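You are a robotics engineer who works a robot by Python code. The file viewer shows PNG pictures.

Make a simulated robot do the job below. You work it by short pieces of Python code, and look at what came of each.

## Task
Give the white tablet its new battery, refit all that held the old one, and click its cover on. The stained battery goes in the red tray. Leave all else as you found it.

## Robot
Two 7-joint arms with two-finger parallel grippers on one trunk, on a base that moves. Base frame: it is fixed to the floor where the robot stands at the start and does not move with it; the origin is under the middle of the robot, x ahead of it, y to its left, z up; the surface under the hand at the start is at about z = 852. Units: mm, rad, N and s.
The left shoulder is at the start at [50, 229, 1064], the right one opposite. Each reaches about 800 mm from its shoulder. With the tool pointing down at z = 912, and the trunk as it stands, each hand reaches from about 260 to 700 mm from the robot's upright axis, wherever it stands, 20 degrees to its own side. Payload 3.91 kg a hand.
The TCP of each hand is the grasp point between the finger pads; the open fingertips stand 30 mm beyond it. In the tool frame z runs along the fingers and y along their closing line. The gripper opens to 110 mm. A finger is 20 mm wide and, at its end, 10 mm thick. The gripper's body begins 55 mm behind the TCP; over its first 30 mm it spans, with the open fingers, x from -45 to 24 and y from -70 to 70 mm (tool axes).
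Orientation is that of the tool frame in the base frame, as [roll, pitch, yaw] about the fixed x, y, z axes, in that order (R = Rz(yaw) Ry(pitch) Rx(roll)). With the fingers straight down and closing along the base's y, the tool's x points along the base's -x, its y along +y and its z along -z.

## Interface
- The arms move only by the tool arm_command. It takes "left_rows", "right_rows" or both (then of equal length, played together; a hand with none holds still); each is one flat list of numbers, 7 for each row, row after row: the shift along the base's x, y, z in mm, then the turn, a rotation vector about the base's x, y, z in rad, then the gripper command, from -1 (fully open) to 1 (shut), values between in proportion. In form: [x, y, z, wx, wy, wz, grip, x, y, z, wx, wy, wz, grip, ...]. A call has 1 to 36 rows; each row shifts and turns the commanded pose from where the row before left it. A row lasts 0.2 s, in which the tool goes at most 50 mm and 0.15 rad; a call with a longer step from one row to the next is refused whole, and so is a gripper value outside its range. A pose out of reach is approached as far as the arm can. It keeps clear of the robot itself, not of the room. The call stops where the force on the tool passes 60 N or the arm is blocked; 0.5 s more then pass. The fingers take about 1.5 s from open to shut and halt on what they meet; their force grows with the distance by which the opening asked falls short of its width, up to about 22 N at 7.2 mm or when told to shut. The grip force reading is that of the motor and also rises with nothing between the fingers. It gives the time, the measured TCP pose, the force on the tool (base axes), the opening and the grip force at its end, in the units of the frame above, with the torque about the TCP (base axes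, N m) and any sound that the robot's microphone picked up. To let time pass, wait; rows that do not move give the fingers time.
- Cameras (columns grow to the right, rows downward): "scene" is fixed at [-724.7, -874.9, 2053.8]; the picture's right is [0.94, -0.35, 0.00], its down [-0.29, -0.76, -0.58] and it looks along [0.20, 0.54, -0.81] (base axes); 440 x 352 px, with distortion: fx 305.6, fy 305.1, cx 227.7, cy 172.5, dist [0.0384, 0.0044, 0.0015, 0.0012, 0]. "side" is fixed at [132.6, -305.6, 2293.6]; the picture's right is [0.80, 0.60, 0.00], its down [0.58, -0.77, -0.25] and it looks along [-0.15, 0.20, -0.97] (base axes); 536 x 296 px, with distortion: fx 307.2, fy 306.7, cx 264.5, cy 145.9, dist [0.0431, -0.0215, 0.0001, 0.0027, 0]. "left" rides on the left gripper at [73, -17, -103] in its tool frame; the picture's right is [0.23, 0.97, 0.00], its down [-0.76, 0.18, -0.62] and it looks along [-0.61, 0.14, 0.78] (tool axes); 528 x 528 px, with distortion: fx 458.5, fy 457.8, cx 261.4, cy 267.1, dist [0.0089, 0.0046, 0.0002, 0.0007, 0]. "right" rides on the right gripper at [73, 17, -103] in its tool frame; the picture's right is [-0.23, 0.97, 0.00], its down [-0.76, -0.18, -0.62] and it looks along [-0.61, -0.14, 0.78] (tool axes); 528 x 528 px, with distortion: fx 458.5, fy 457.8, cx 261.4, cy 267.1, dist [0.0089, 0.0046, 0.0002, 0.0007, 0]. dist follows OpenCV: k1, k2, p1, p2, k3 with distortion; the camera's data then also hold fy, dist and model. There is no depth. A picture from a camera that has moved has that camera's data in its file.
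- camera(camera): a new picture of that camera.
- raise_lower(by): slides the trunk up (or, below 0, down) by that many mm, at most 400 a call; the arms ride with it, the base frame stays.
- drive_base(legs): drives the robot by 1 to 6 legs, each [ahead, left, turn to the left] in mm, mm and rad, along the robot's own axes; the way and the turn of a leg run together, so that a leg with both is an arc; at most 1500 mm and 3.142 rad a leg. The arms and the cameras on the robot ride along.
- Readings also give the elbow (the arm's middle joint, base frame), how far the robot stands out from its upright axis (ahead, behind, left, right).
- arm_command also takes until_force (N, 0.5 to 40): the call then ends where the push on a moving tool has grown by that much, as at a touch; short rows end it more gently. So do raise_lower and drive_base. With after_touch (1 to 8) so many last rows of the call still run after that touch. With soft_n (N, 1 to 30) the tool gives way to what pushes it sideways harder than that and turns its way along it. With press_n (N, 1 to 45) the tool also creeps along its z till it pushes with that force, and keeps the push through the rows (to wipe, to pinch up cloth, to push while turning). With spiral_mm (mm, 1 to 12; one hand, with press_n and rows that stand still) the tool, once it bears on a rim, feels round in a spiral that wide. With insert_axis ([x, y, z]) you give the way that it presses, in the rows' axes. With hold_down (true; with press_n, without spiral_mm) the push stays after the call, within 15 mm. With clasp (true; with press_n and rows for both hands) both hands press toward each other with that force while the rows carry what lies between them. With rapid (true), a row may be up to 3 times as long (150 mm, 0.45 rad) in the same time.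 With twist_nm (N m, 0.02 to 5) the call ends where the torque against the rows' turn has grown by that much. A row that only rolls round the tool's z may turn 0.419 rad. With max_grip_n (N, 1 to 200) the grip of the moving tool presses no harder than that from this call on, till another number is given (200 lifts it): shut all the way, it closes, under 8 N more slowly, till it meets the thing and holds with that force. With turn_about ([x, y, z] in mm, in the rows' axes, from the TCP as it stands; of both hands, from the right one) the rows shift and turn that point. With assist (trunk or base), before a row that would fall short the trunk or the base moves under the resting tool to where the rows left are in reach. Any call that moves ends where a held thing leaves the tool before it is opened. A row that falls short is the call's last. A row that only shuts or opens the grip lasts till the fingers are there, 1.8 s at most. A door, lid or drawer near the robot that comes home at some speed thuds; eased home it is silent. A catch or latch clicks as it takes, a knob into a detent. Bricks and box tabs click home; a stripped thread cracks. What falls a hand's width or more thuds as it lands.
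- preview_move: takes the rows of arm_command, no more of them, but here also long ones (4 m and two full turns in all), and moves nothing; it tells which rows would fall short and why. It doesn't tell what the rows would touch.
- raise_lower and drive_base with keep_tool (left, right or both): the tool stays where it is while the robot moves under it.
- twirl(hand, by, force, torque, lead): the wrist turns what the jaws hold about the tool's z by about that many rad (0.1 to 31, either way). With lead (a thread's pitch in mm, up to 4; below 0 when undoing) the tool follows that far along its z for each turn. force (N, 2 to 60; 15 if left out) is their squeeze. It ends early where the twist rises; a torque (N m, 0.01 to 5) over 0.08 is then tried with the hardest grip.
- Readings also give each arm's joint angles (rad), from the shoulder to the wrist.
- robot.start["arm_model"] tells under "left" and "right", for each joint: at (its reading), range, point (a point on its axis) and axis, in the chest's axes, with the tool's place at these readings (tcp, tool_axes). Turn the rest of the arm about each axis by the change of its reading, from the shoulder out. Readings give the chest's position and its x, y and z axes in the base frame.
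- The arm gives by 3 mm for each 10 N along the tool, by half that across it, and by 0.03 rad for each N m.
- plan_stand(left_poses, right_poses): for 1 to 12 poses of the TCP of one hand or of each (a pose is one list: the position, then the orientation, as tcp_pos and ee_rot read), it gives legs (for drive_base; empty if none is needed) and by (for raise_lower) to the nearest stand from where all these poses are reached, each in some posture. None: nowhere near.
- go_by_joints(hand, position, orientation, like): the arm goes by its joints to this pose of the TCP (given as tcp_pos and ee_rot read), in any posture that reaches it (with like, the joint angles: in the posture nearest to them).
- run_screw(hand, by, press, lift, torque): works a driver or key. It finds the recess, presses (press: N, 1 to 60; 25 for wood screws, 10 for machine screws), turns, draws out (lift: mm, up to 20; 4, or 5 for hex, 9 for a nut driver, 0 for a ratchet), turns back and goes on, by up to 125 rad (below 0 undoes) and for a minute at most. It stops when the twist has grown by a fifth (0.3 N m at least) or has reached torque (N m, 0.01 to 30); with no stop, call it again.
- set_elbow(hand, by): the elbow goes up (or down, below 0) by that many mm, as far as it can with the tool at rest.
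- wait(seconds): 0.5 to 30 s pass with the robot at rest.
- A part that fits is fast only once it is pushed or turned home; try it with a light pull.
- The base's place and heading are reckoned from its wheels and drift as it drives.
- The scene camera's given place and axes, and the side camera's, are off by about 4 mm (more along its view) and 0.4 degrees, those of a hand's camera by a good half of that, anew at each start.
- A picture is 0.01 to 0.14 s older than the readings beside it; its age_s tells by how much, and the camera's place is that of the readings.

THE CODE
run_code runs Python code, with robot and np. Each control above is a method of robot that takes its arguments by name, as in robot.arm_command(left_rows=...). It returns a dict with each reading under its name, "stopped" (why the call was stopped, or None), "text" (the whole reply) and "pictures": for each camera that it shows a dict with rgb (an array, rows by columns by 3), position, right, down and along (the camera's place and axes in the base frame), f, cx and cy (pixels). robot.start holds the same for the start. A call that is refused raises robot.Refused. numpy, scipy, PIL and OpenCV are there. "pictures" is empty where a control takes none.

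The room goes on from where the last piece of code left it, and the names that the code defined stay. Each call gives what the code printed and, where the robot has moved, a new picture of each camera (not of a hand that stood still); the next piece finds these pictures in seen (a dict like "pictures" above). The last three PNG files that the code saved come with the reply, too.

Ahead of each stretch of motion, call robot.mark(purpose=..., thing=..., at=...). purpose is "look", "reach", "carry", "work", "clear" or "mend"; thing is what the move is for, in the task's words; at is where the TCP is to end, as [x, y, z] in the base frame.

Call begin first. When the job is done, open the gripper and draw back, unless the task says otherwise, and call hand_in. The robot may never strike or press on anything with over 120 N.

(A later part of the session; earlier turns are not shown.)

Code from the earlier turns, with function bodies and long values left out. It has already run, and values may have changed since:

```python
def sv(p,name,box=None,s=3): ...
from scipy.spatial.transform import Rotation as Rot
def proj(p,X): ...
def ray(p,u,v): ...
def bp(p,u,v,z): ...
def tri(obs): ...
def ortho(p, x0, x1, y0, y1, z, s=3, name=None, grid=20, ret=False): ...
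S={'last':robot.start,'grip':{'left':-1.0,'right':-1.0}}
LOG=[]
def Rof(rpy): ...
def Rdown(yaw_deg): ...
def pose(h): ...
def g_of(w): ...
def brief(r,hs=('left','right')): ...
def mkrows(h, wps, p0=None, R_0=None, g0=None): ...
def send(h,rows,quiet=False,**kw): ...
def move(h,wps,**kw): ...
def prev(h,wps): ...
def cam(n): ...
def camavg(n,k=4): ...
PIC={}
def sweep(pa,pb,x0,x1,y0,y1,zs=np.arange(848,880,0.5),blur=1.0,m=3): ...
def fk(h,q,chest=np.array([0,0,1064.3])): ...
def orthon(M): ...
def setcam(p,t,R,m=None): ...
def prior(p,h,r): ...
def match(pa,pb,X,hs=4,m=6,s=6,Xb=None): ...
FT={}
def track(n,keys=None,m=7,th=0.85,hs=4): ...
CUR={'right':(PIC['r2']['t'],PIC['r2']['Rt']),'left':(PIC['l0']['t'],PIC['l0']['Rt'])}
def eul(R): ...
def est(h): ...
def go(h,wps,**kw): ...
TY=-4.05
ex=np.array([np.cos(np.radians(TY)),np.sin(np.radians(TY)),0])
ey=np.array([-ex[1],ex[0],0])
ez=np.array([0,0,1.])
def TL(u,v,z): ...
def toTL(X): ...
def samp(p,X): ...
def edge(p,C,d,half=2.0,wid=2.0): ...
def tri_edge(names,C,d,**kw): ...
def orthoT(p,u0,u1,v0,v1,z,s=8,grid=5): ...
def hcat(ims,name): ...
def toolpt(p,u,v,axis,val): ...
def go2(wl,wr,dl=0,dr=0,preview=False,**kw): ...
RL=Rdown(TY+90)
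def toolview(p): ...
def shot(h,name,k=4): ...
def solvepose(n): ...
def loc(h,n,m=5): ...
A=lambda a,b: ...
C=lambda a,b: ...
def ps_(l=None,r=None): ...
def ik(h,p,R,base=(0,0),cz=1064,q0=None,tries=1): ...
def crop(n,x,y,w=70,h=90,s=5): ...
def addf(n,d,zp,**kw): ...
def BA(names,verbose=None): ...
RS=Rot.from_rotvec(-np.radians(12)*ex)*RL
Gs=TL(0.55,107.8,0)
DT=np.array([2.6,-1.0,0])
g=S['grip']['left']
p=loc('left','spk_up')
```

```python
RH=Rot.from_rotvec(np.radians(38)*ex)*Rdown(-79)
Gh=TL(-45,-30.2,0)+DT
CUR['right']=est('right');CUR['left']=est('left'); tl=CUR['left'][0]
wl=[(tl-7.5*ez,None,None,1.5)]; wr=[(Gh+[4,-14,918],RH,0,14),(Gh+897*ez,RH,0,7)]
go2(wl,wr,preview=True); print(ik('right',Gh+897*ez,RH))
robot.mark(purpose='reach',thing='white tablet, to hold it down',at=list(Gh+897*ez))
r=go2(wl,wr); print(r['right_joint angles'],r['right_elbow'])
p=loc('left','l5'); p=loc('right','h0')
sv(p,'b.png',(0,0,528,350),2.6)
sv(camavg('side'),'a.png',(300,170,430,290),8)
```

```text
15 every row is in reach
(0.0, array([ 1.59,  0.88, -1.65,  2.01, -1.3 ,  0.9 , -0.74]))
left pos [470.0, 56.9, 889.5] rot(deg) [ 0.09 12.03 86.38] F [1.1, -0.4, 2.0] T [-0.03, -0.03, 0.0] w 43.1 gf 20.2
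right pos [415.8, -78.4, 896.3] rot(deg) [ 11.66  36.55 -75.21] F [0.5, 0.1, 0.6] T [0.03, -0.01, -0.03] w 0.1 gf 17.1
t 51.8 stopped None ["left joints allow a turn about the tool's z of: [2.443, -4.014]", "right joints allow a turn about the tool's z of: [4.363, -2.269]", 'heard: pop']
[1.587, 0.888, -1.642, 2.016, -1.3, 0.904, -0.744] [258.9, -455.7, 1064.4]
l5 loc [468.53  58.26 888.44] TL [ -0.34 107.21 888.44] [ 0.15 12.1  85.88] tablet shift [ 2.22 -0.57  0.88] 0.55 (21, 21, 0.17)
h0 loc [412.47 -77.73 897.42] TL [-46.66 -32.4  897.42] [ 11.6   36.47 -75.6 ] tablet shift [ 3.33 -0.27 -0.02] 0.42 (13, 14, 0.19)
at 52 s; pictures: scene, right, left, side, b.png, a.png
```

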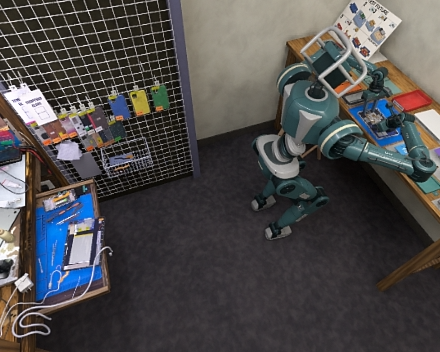

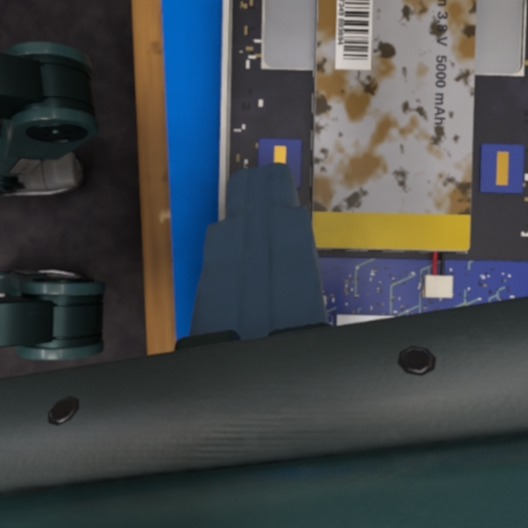

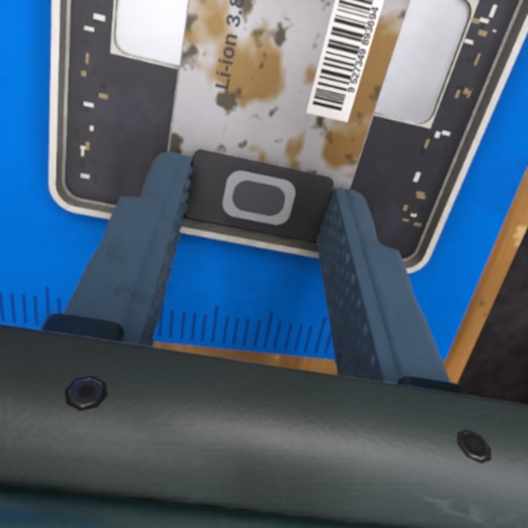

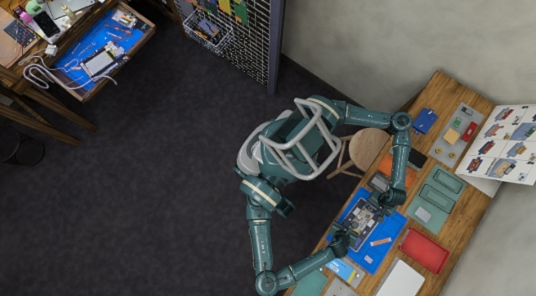

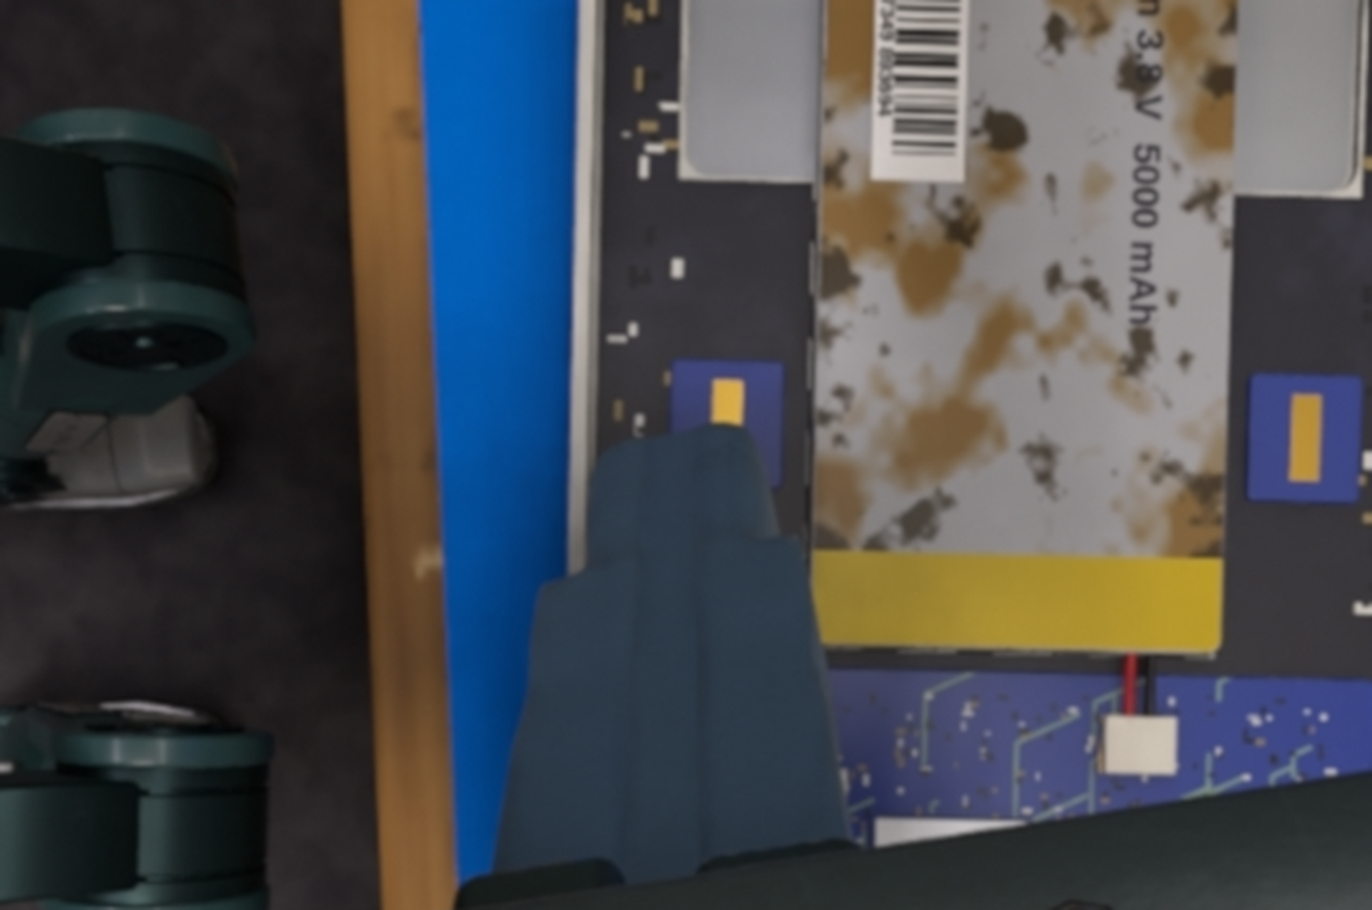

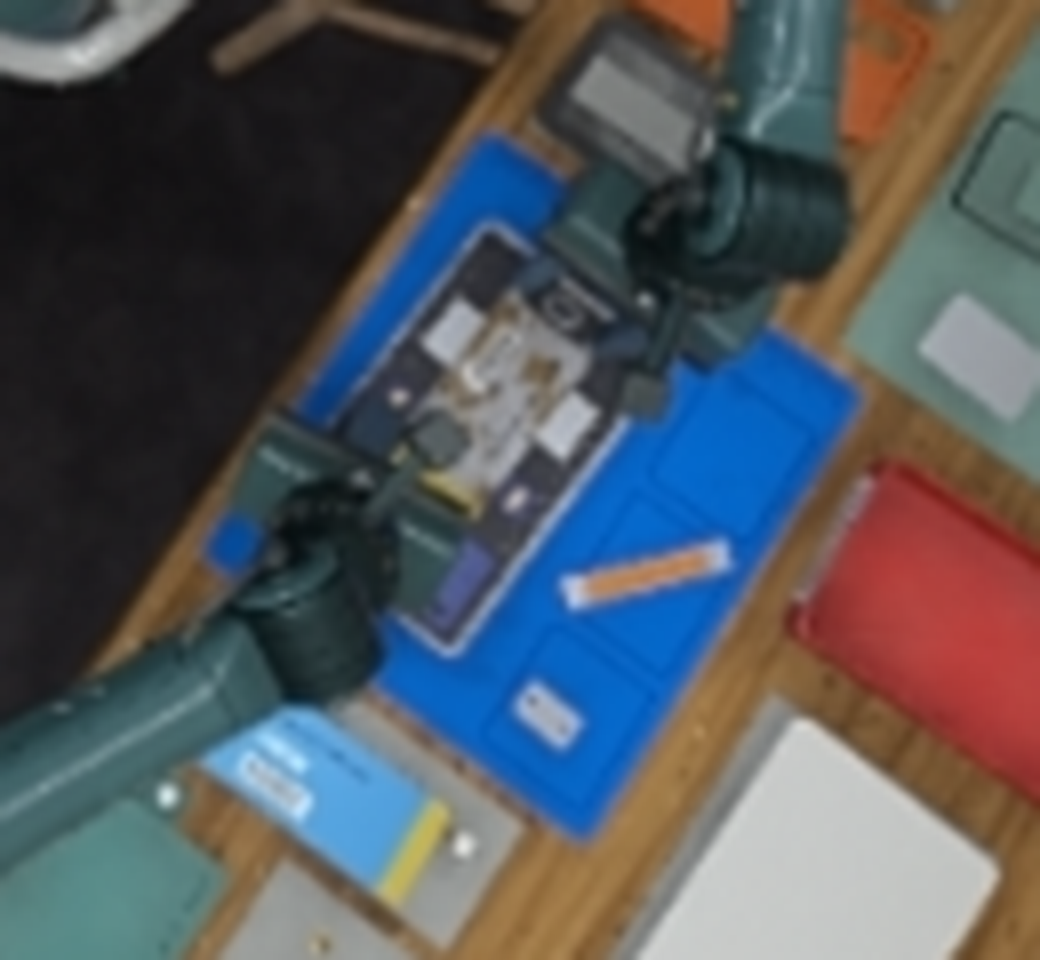

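```python
Gh=TL(-44.5,-30.8,0)
robot.mark(purpose='work',thing='white tablet, to hold it down',at=list(Gh+DT+887*ez))
rows=mkrows('right',[(Gh+892*ez,None,None,2),(Gh+884*ez,None,None,1)],*CUR['right'])
send('right',rows+[[0,0,-1.2,0,0,0,1]],until_force=3,after_touch=1)
p=loc('right','h1')
robot.mark(purpose='work',thing='speaker over the battery end',at=list(CUR['left'][0]+DT+18*ez))
g=S['grip']['left']
r=send('left',[[0,0,2,0,0,0,g]]*3+[[0,0,6,0,0,0,g]]*2,until_force=12); brief(r,('right',))
p=loc('left','spk_up')
sv(p,'b.png',(0,0,528,350),2.6)
```

```text
right pos [419.7, -76.8, 885.0] rot(deg) [ 11.61  36.5  -75.15] F [-1.3, -0.2, 2.6] T [0.02, 0.02, -0.01] w 0.1 gf 16.8
t 55.1 stopped None ["right joints allow a turn about the tool's z of: [4.363, -2.269]", 'a touch in row 12; it went on from row 13']
h1 loc [415.78 -75.35 886.32] TL [-43.52 -29.79 886.32] [ 11.68  36.53 -75.59] tablet shift [ 3.85 -0.51  0.06] 0.51 (10, 11, 0.18)
left pos [471.4, 57.4, 906.6] rot(deg) [ 0.09 11.92 86.38] F [0.8, -0.1, 0.0] T [0.0, -0.02, -0.02] w 43.1 gf 21.2
t 56.6 stopped None ["left joints allow a turn about the tool's z of: [2.443, -4.014]"]
right pos [419.7, -76.8, 884.9] rot(deg) [ 11.72  36.5  -75.15] F [-1.0, 0.2, 3.5] T [0.03, -0.01, 0.02] w 0.1 gf 16.6
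t 56.6 stopped None ["left joints allow a turn about the tool's z of: [2.443, -4.014]"]
spk_up loc [469.08  57.83 905.65] TL [  0.24 106.82 905.65] [ 0.14 12.03 85.77] tablet shift [ 2.06 -0.35  0.47] 0.6 (21, 21, 0.12)
at 57 s; pictures: scene, right, left, side, b.png
```

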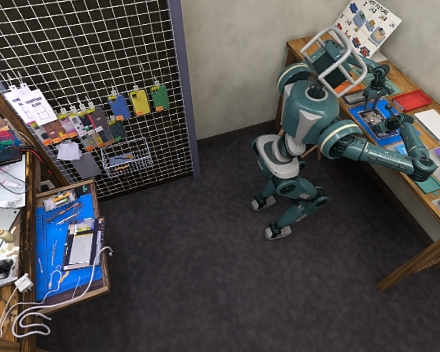

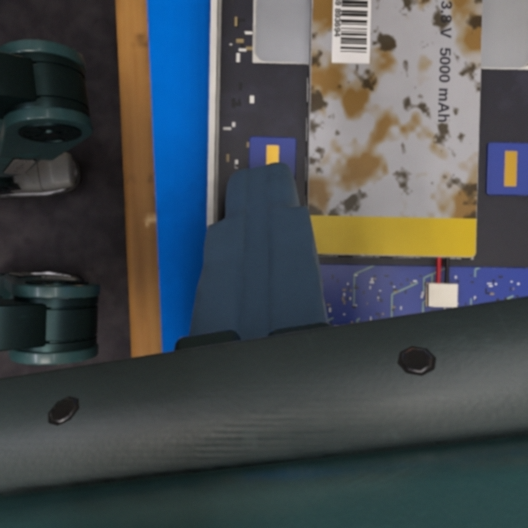

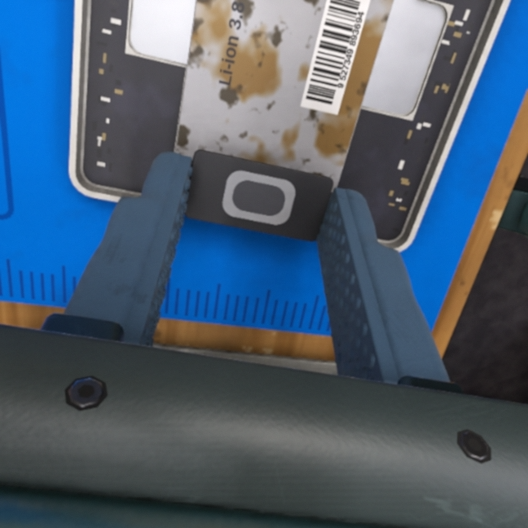

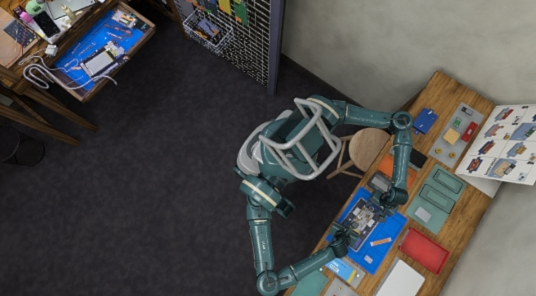

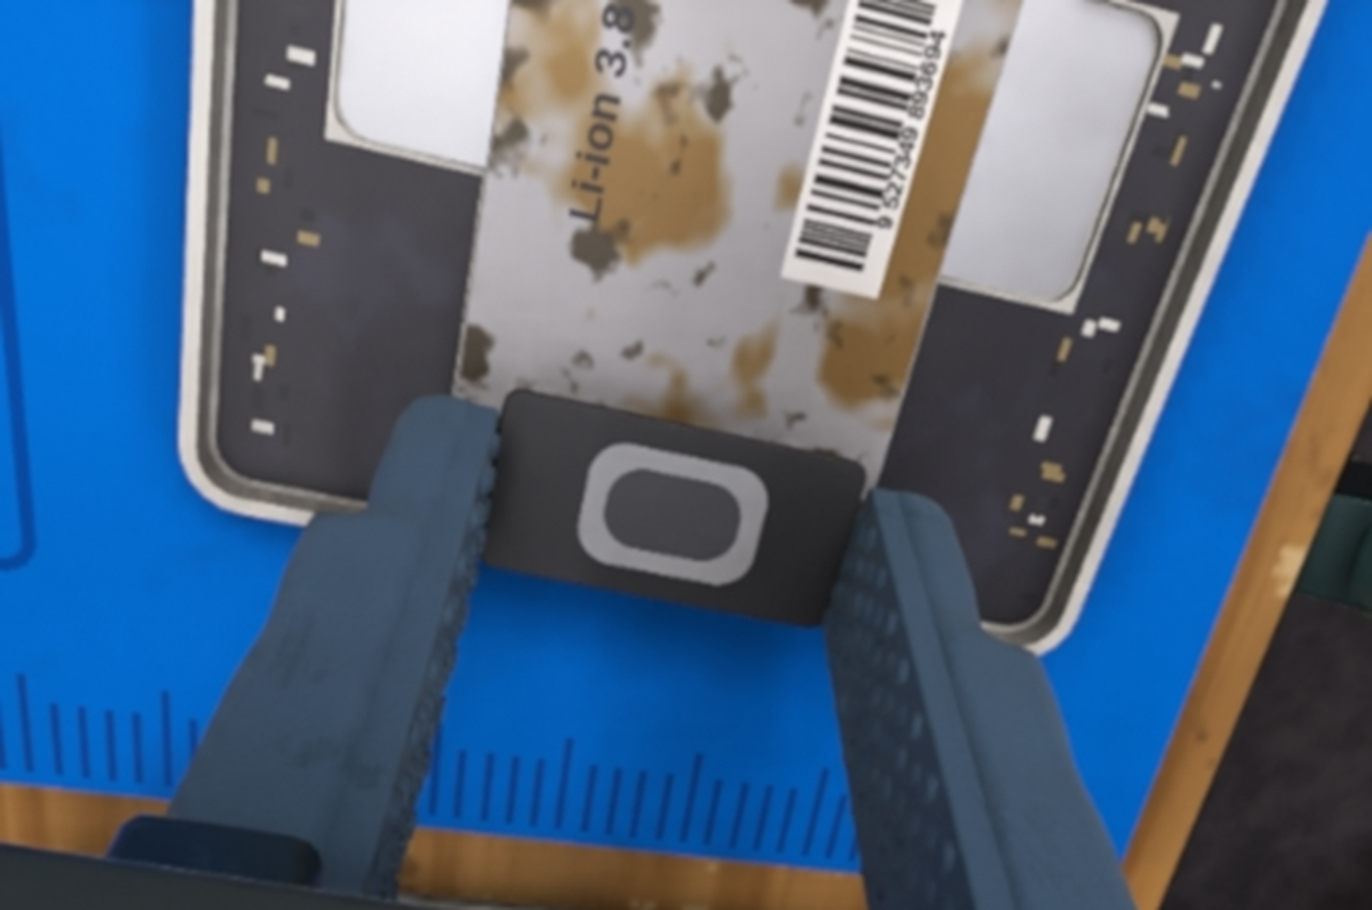

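```python
CUR['left']=est('left')
SP=np.array([580.,60,0])
robot.mark(purpose='carry',thing='speaker over the battery end',at=list(SP+883*ez))
go('left',[(SP+[-8,0,904],None,None,20),(SP+888*ez,None,None,8)])
go('left',[(CUR['left'][0]*[1,1,0]+879*ez,None,None,0.9)],until_force=2.5)
p=shot('left','spk_down'); print(p['t']); sv(p,'a.png',(100,80,420,300),3)
t=CUR['left'][0]
robot.mark(purpose='clear',thing='speaker over the battery end',at=list(t+22*ez))
r=go('left',[(t+0.3*ez,None,53,5),(t+0.6*ez,None,53,5),(t+1*ez,None,53,5),(t+22*ez,None,62,10)]); brief(r,('right',))
p=shot('left','spk_left'); print(p['t']); sv(p,'b.png',(0,0,528,350),2.6)
```

```text
left pos [580.8, 62.1, 887.6] rot(deg) [ 0.09 12.03 86.38] F [0.3, 0.6, -0.4] T [-0.02, 0.01, 0.0] w 43.1 gf 21.5
t 58.9 stopped None ["left joints allow a turn about the tool's z of: [2.094, -4.014]"]
left pos [580.4, 60.4, 883.6] rot(deg) [ 0.09 12.03 86.38] F [0.5, -0.1, 0.4] T [-0.02, 0.02, 0.01] w 43.1 gf 20.8
t 60.9 stopped stopped in row 8 (left hand): the force on the tool changed by as much as was asked; the commanded pose now lies on the row's line, as far along as the tool got ["left joints allow a turn about the tool's z of: [2.094, -4.189]", "stopped in row 8 (left hand): the force on the tool changed by as much as was asked; the commanded pose now lies on the row's line, as far along as the tool got"]
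[580.22073486  60.59562396 884.20723882]
left pos [579.3, 59.9, 906.8] rot(deg) [ 0.03 12.03 86.38] F [-0.3, 0.5, -0.2] T [-0.06, 0.01, -0.05] w 61.8 gf 0.0
t 62.8 stopped None ["left joints allow a turn about the tool's z of: [2.094, -4.189]"]
right pos [419.7, -76.8, 885.2] rot(deg) [ 11.61  36.5  -75.15] F [0.1, 1.2, 0.4] T [0.04, 0.03, 0.02] w 0.1 gf 17.3
t 62.8 stopped None ["left joints allow a turn about the tool's z of: [2.094, -4.189]"]
[579.43716773  59.97145827 906.37042439]
at 63 s; pictures: scene, left, side, a.png, b.png
```

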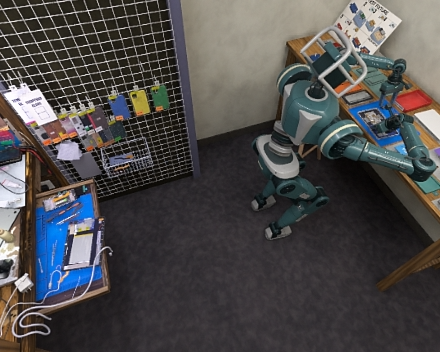

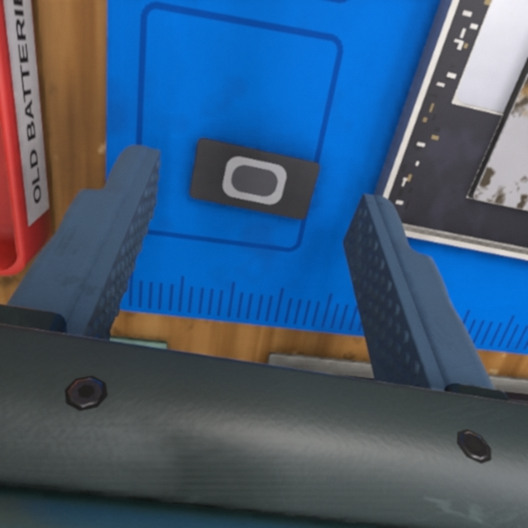

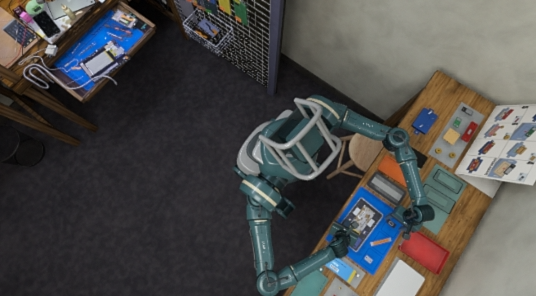

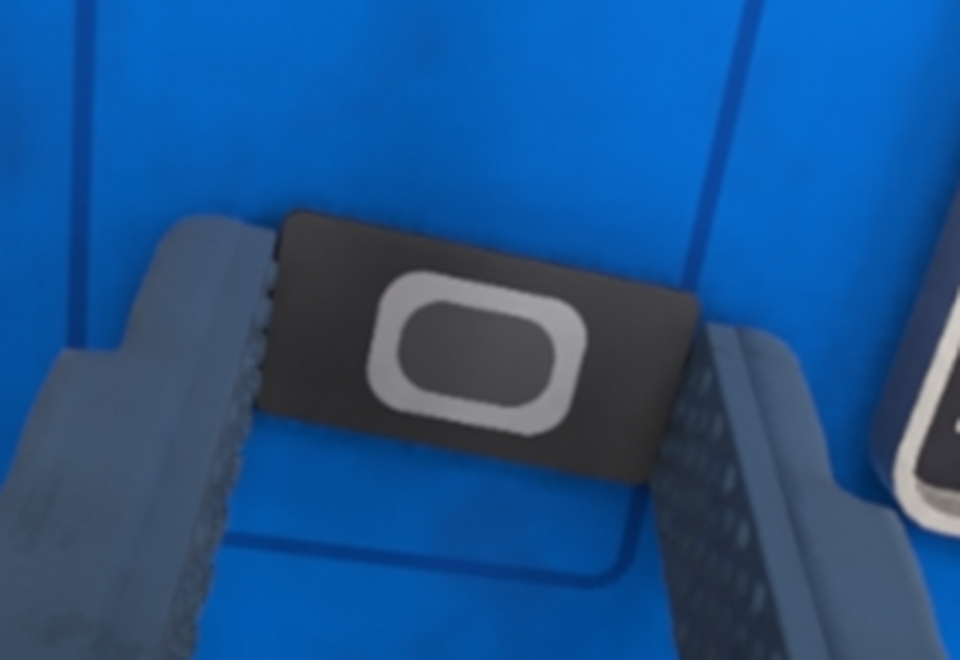

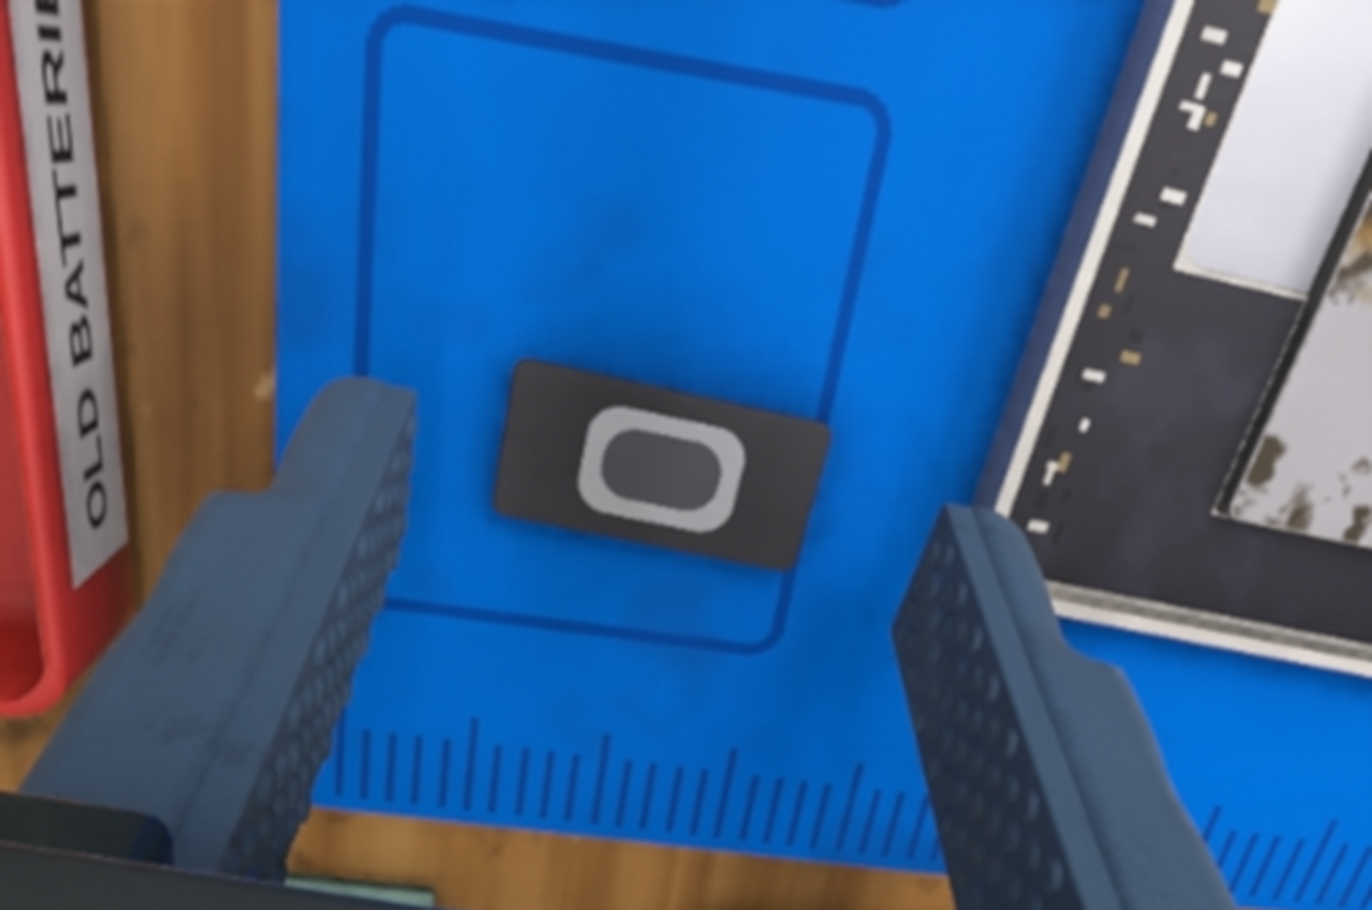

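```python
Gb=TL(0.6,52,0); ph=PIC['h1']
for z in (884,900,920):
    for nm,q in dict(cam=[73,-17,-103],b1=[24,70,-55],b2=[24,0,-55]).items():
        print(z,nm,np.round(ph['Rt'].inv().apply(Gb+z*ez+RL.apply(q)-ph['t'])))
RLb=Rdown(TY+90+0.4)
robot.mark(purpose='reach',thing='stained battery',at=list(Gb+DT+896*ez))
CUR['left']=est('left')
r=go('left',[(Gb+DT+[14,6,908],RLb,65,18),(Gb+DT+896*ez,RLb,65,7)],until_force=None) if False else go('left',[(Gb+DT+[14,6,908],RLb,65,18),(Gb+DT+896*ez,RLb,65,7)])
brief(r,('right',))
p=loc('left','ob0')
orthoT(p,-70,70,-10,130,859.7,8).save('b.png')
sv(camavg('side'),'a.png',(300,170,430,290),8)
```

```text
884 cam [ 51.  77. -73.]
884 b1 [82. -5. -6.]
884 b2 [64. 63. -5.]
900 cam [ 61.  80. -86.]
900 b1 [ 92.  -3. -19.]
900 b2 [ 74.  65. -18.]
920 cam [  73.   83. -102.]
920 b1 [103.   1. -34.]
920 b2 [ 86.  68. -34.]
left pos [468.1, 2.8, 895.7] rot(deg) [-0.03 -0.06 86.44] F [0.4, 0.4, -0.1] T [0.0, 0.02, 0.01] w 64.7 gf 0.1
t 65.2 stopped None ["left joints allow a turn about the tool's z of: [2.618, -3.84]"]
right pos [419.7, -76.8, 885.2] rot(deg) [ 11.61  36.5  -75.15] F [0.3, 1.0, 1.3] T [0.01, -0.01, 0.01] w 0.1 gf 16.9
t 65.2 stopped None ["left joints allow a turn about the tool's z of: [2.618, -3.84]"]
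ob0 loc [466.29   3.22 894.93] TL [  1.31  52.15 894.93] [-0.04  0.05 85.7 ] tablet shift [ 1.95 -0.11  0.13] 0.79 (18, 18, 0.29)
at 65 s; pictures: scene, left, side, b.png, a.png
```

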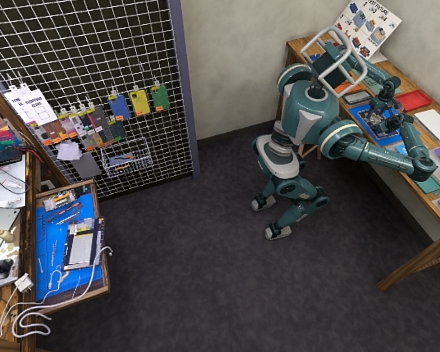

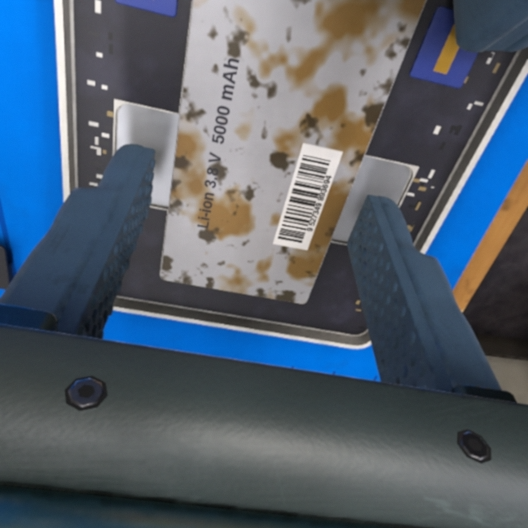

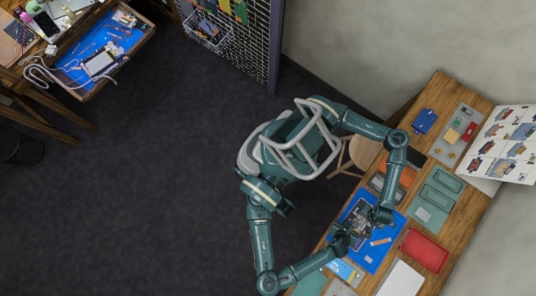

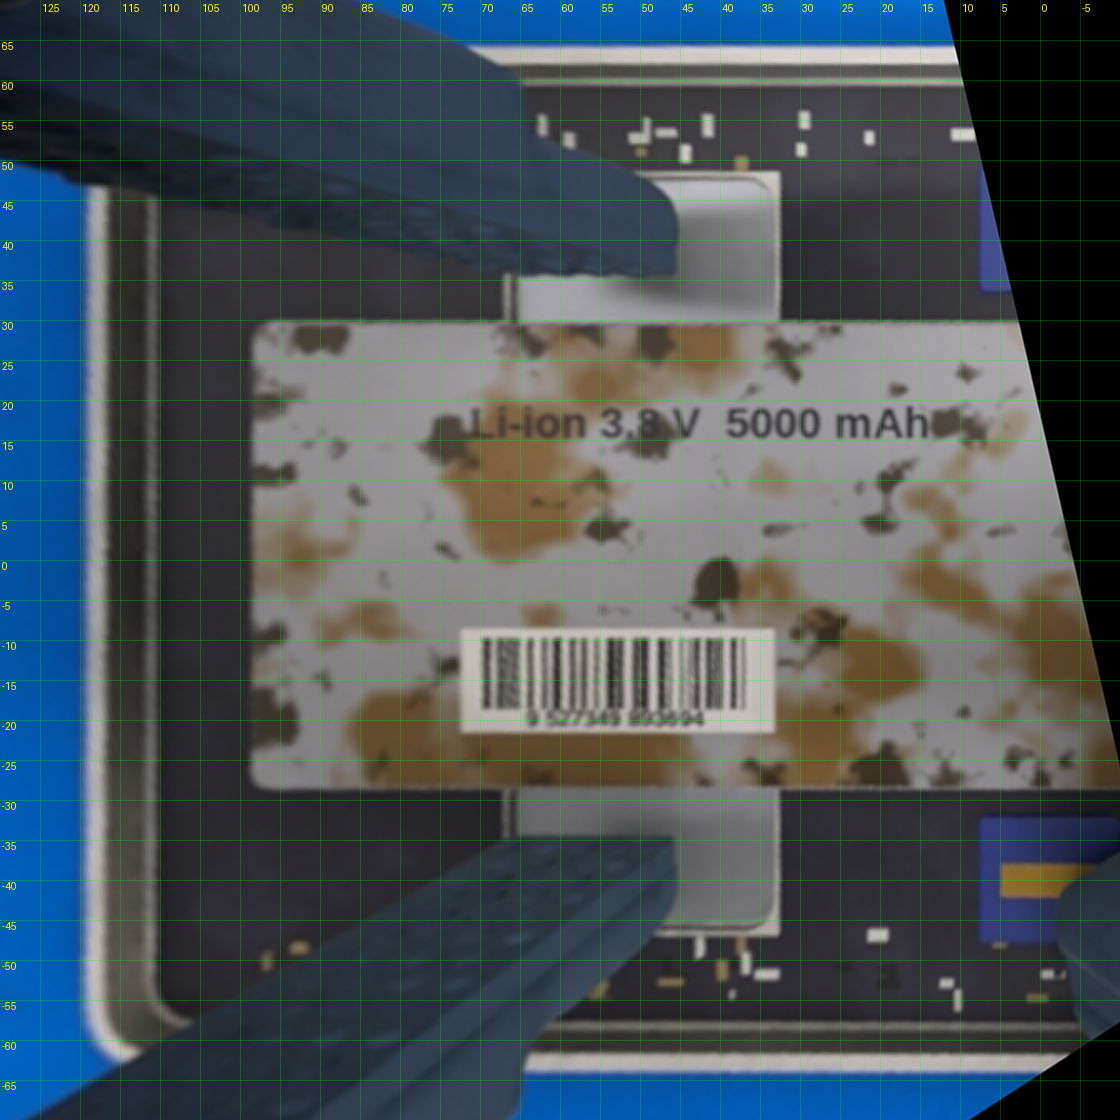

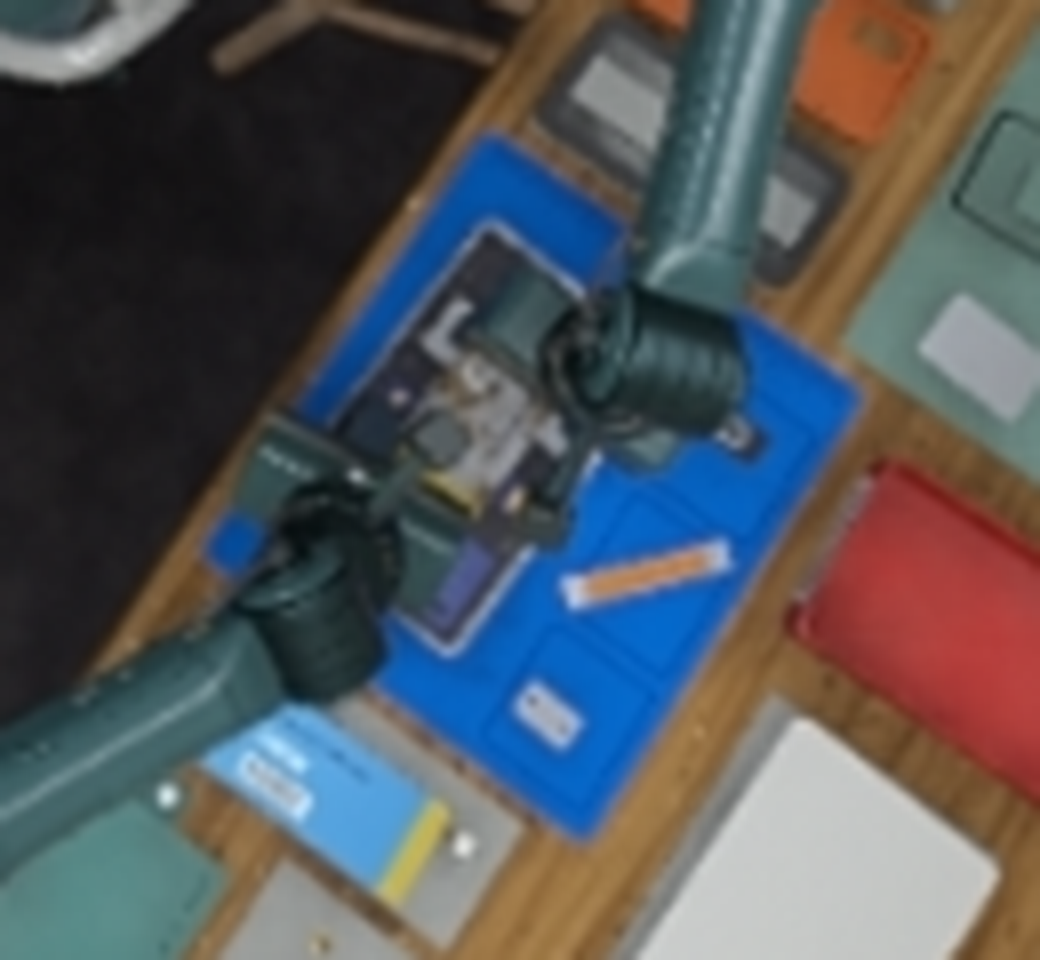

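```python
Gb=TL(0.7,52,0)
robot.mark(purpose='reach',thing='stained battery',at=list(Gb+DT+885*ez))
r=go('left',[(Gb+890*ez,RL,None,2),(Gb+881*ez,None,None,1)],until_force=2.5); brief(r,('right',))
p=loc('left','ob1')
if p['t'][2]<887.5:
    d=((Gb-p['t'])@ex)*ex
    L=[[d[0],d[1],0.4,0,0,0,g_of(61)],[0,0,0,0,0,0,g_of(57)],[0,0,0,0,0,0,g_of(53)],[0,0,0,0,0,0,g_of(48)],[0,0,0,0,0,0,g_of(48)]]
    Rr=[[0,0,-0.5,0,0,0,1]]*5
    r=robot.arm_command(left_rows=[float(x) for a in L for x in a],right_rows=[float(x) for a in Rr for x in a]); S['last']=r;LOG.append(r);S['grip']['left']=L[-1][6];brief(r)
    p=loc('left','ob_grip')
orthoT(p,-70,70,-10,130,859.7,8).save('b.png')
```

```text
left pos [467.1, 3.3, 884.8] rot(deg) [-0.03 -0.06 86.38] F [0.3, 0.8, -0.3] T [0.03, -0.02, 0.01] w 64.7 gf 0.0
t 67.9 stopped stopped in row 11 (left hand): the force on the tool changed by as much as was asked; the commanded pose now lies on the row's line, as far along as the tool got ["left joints allow a turn about the tool's z of: [2.618, -3.84]", "stopped in row 11 (left hand): the force on the tool changed by as much as was asked; the commanded pose now lies on the row's line, as far along as the tool got"]
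right pos [419.7, -76.8, 885.2] rot(deg) [ 11.61  36.5  -75.15] F [0.5, -0.4, 0.3] T [0.0, 0.01, -0.02] w 0.1 gf 16.8
t 67.9 stopped stopped in row 11 (left hand): the force on the tool changed by as much as was asked; the commanded pose now lies on the row's line, as far along as the tool got ["left joints allow a turn about the tool's z of: [2.618, -3.84]", "stopped in row 11 (left hand): the force on the tool changed by as much as was asked; the commanded pose now lies on the row's line, as far along as the tool got"]
ob1 loc [464.8    2.67 884.3 ] TL [ -0.14  51.49 884.3 ] [-0.04 -0.05 85.67] tablet shift [2.16 0.3  0.49] 0.76 (19, 19, 0.27)
left pos [468.9, 2.0, 885.8] rot(deg) [-0.03 -0.06 86.38] F [-1.2, -2.0, -0.1] T [0.0, 0.01, 0.04] w 57.4 gf 20.7
right pos [419.7, -76.9, 884.9] rot(deg) [ 11.61  36.5  -74.98] F [-0.4, 0.1, 4.4] T [0.09, 0.01, 0.03] w 0.1 gf 17.2
t 69.2 stopped None ["left joints allow a turn about the tool's z of: [2.618, -3.84]", "right joints allow a turn about the tool's z of: [4.538, -2.269]"]
ob_grip loc [465.36   2.51 884.34] TL [  0.43  51.37 884.34] [ 0.04  0.01 85.76] tablet shift [ 3.52 -0.17  0.72] 0.61 (18, 18, 0.3)
at 69 s; pictures: scene, left, side, b.png
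```

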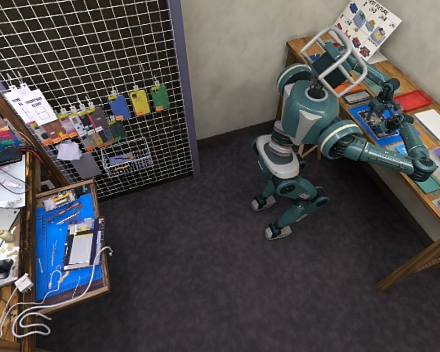

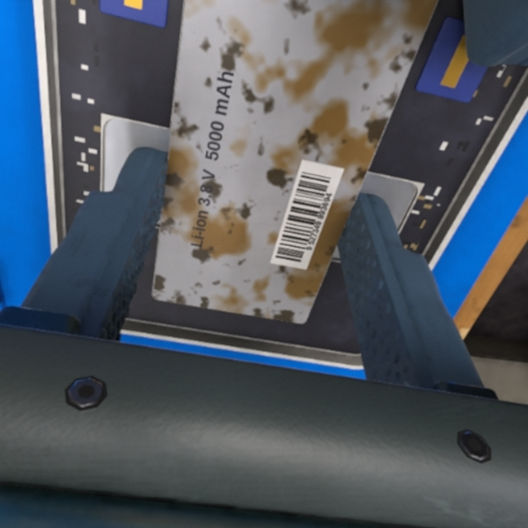

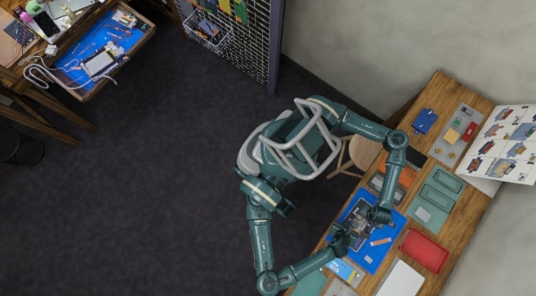

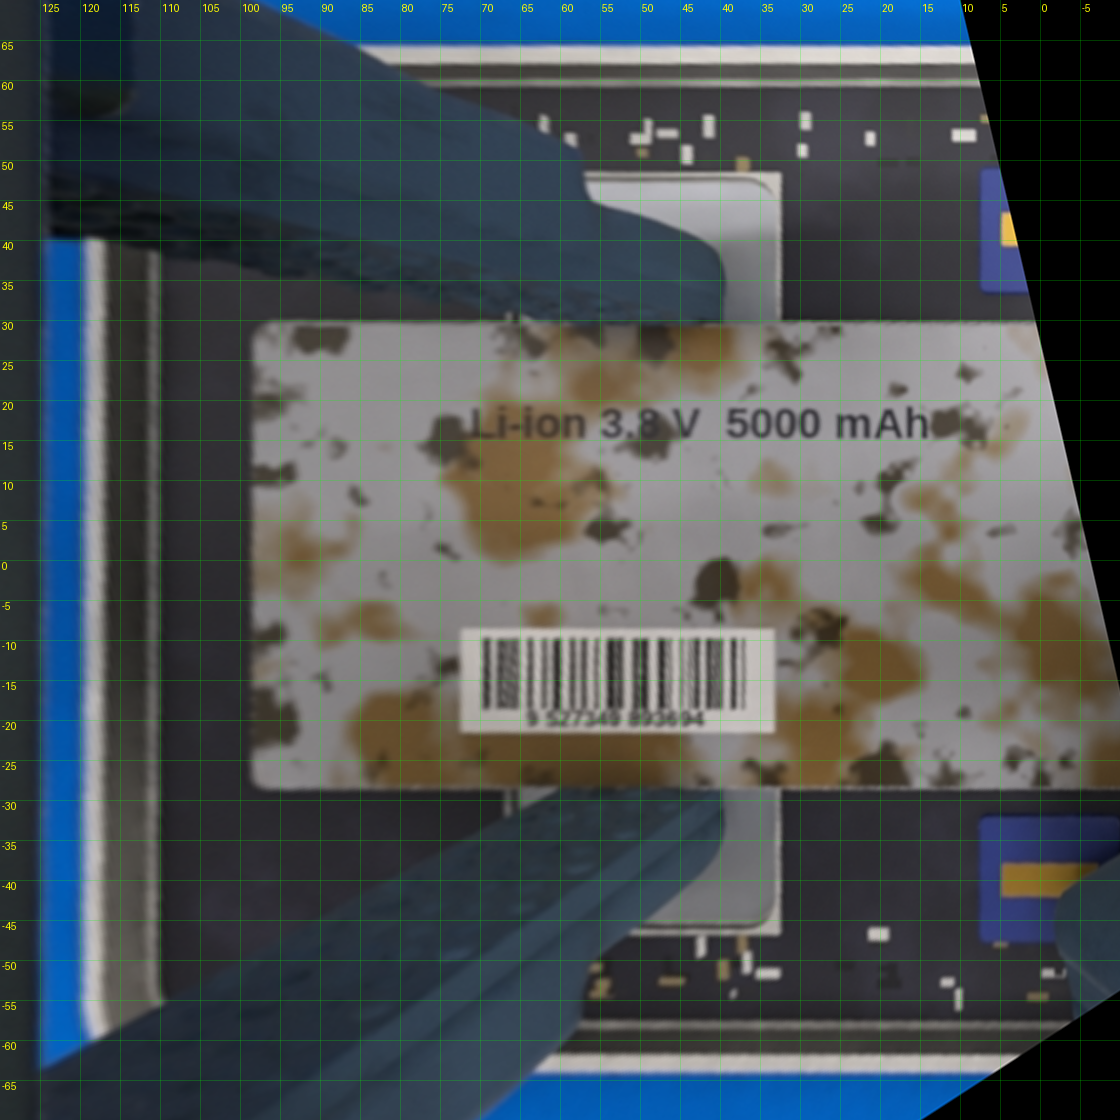

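```python
for k in FT:
    if k.startswith(('ob','st','bc','y')): FT[k]['off']=True
def send2(L,Rr,**kw):
    r=robot.arm_command(left_rows=[float(x) for a in L for x in a],right_rows=[float(x) for a in Rr for x in a],**kw); S['last']=r;LOG.append(r);S['grip']={'left':L[-1][6],'right':Rr[-1][6]};brief(r); return r
robot.mark(purpose='work',thing='stained battery',at=list(CUR['left'][0]+DT+9*ez))
g=S['grip']['left']
r=send('left',[[0,0,1,0,0,0,g]]*5+[[0,0,2,0,0,0,g]]*2,until_force=18); brief(r,('right',))
p=loc('left','ob_up'); sv(p,'a.png',(0,0,528,380),2.4)
p=loc('right','h2'); sv(p,'b.png',(0,0,528,350),2.4)
```

```text
left pos [468.9, 3.2, 895.6] rot(deg) [-0.03 -0.06 86.38] F [-0.3, -0.3, -0.5] T [0.03, 0.01, 0.04] w 57.4 gf 20.9
t 71.0 stopped None ["left joints allow a turn about the tool's z of: [2.618, -3.84]", 'heard: pop']
right pos [419.7, -76.8, 884.8] rot(deg) [ 11.61  36.5  -74.98] F [-0.1, 0.2, 3.5] T [0.04, -0.01, 0.01] w 0.1 gf 17.2
t 71.0 stopped None ["left joints allow a turn about the tool's z of: [2.618, -3.84]", 'heard: pop']
ob_up loc [465.36   2.75 894.24] TL [  0.42  51.61 894.24] [ 0.04 -0.08 85.71] tablet shift [2.77 0.13 0.96] 0.7 (9, 9, 0.24)
h2 loc [415.84 -75.32 886.07] TL [-43.47 -29.76 886.07] [ 11.67  36.55 -75.24] tablet shift [ 3.57 -0.79  0.17] 0.21 (4, 4, 0.12)
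at 71 s; pictures: scene, left, side, a.png, b.png
```

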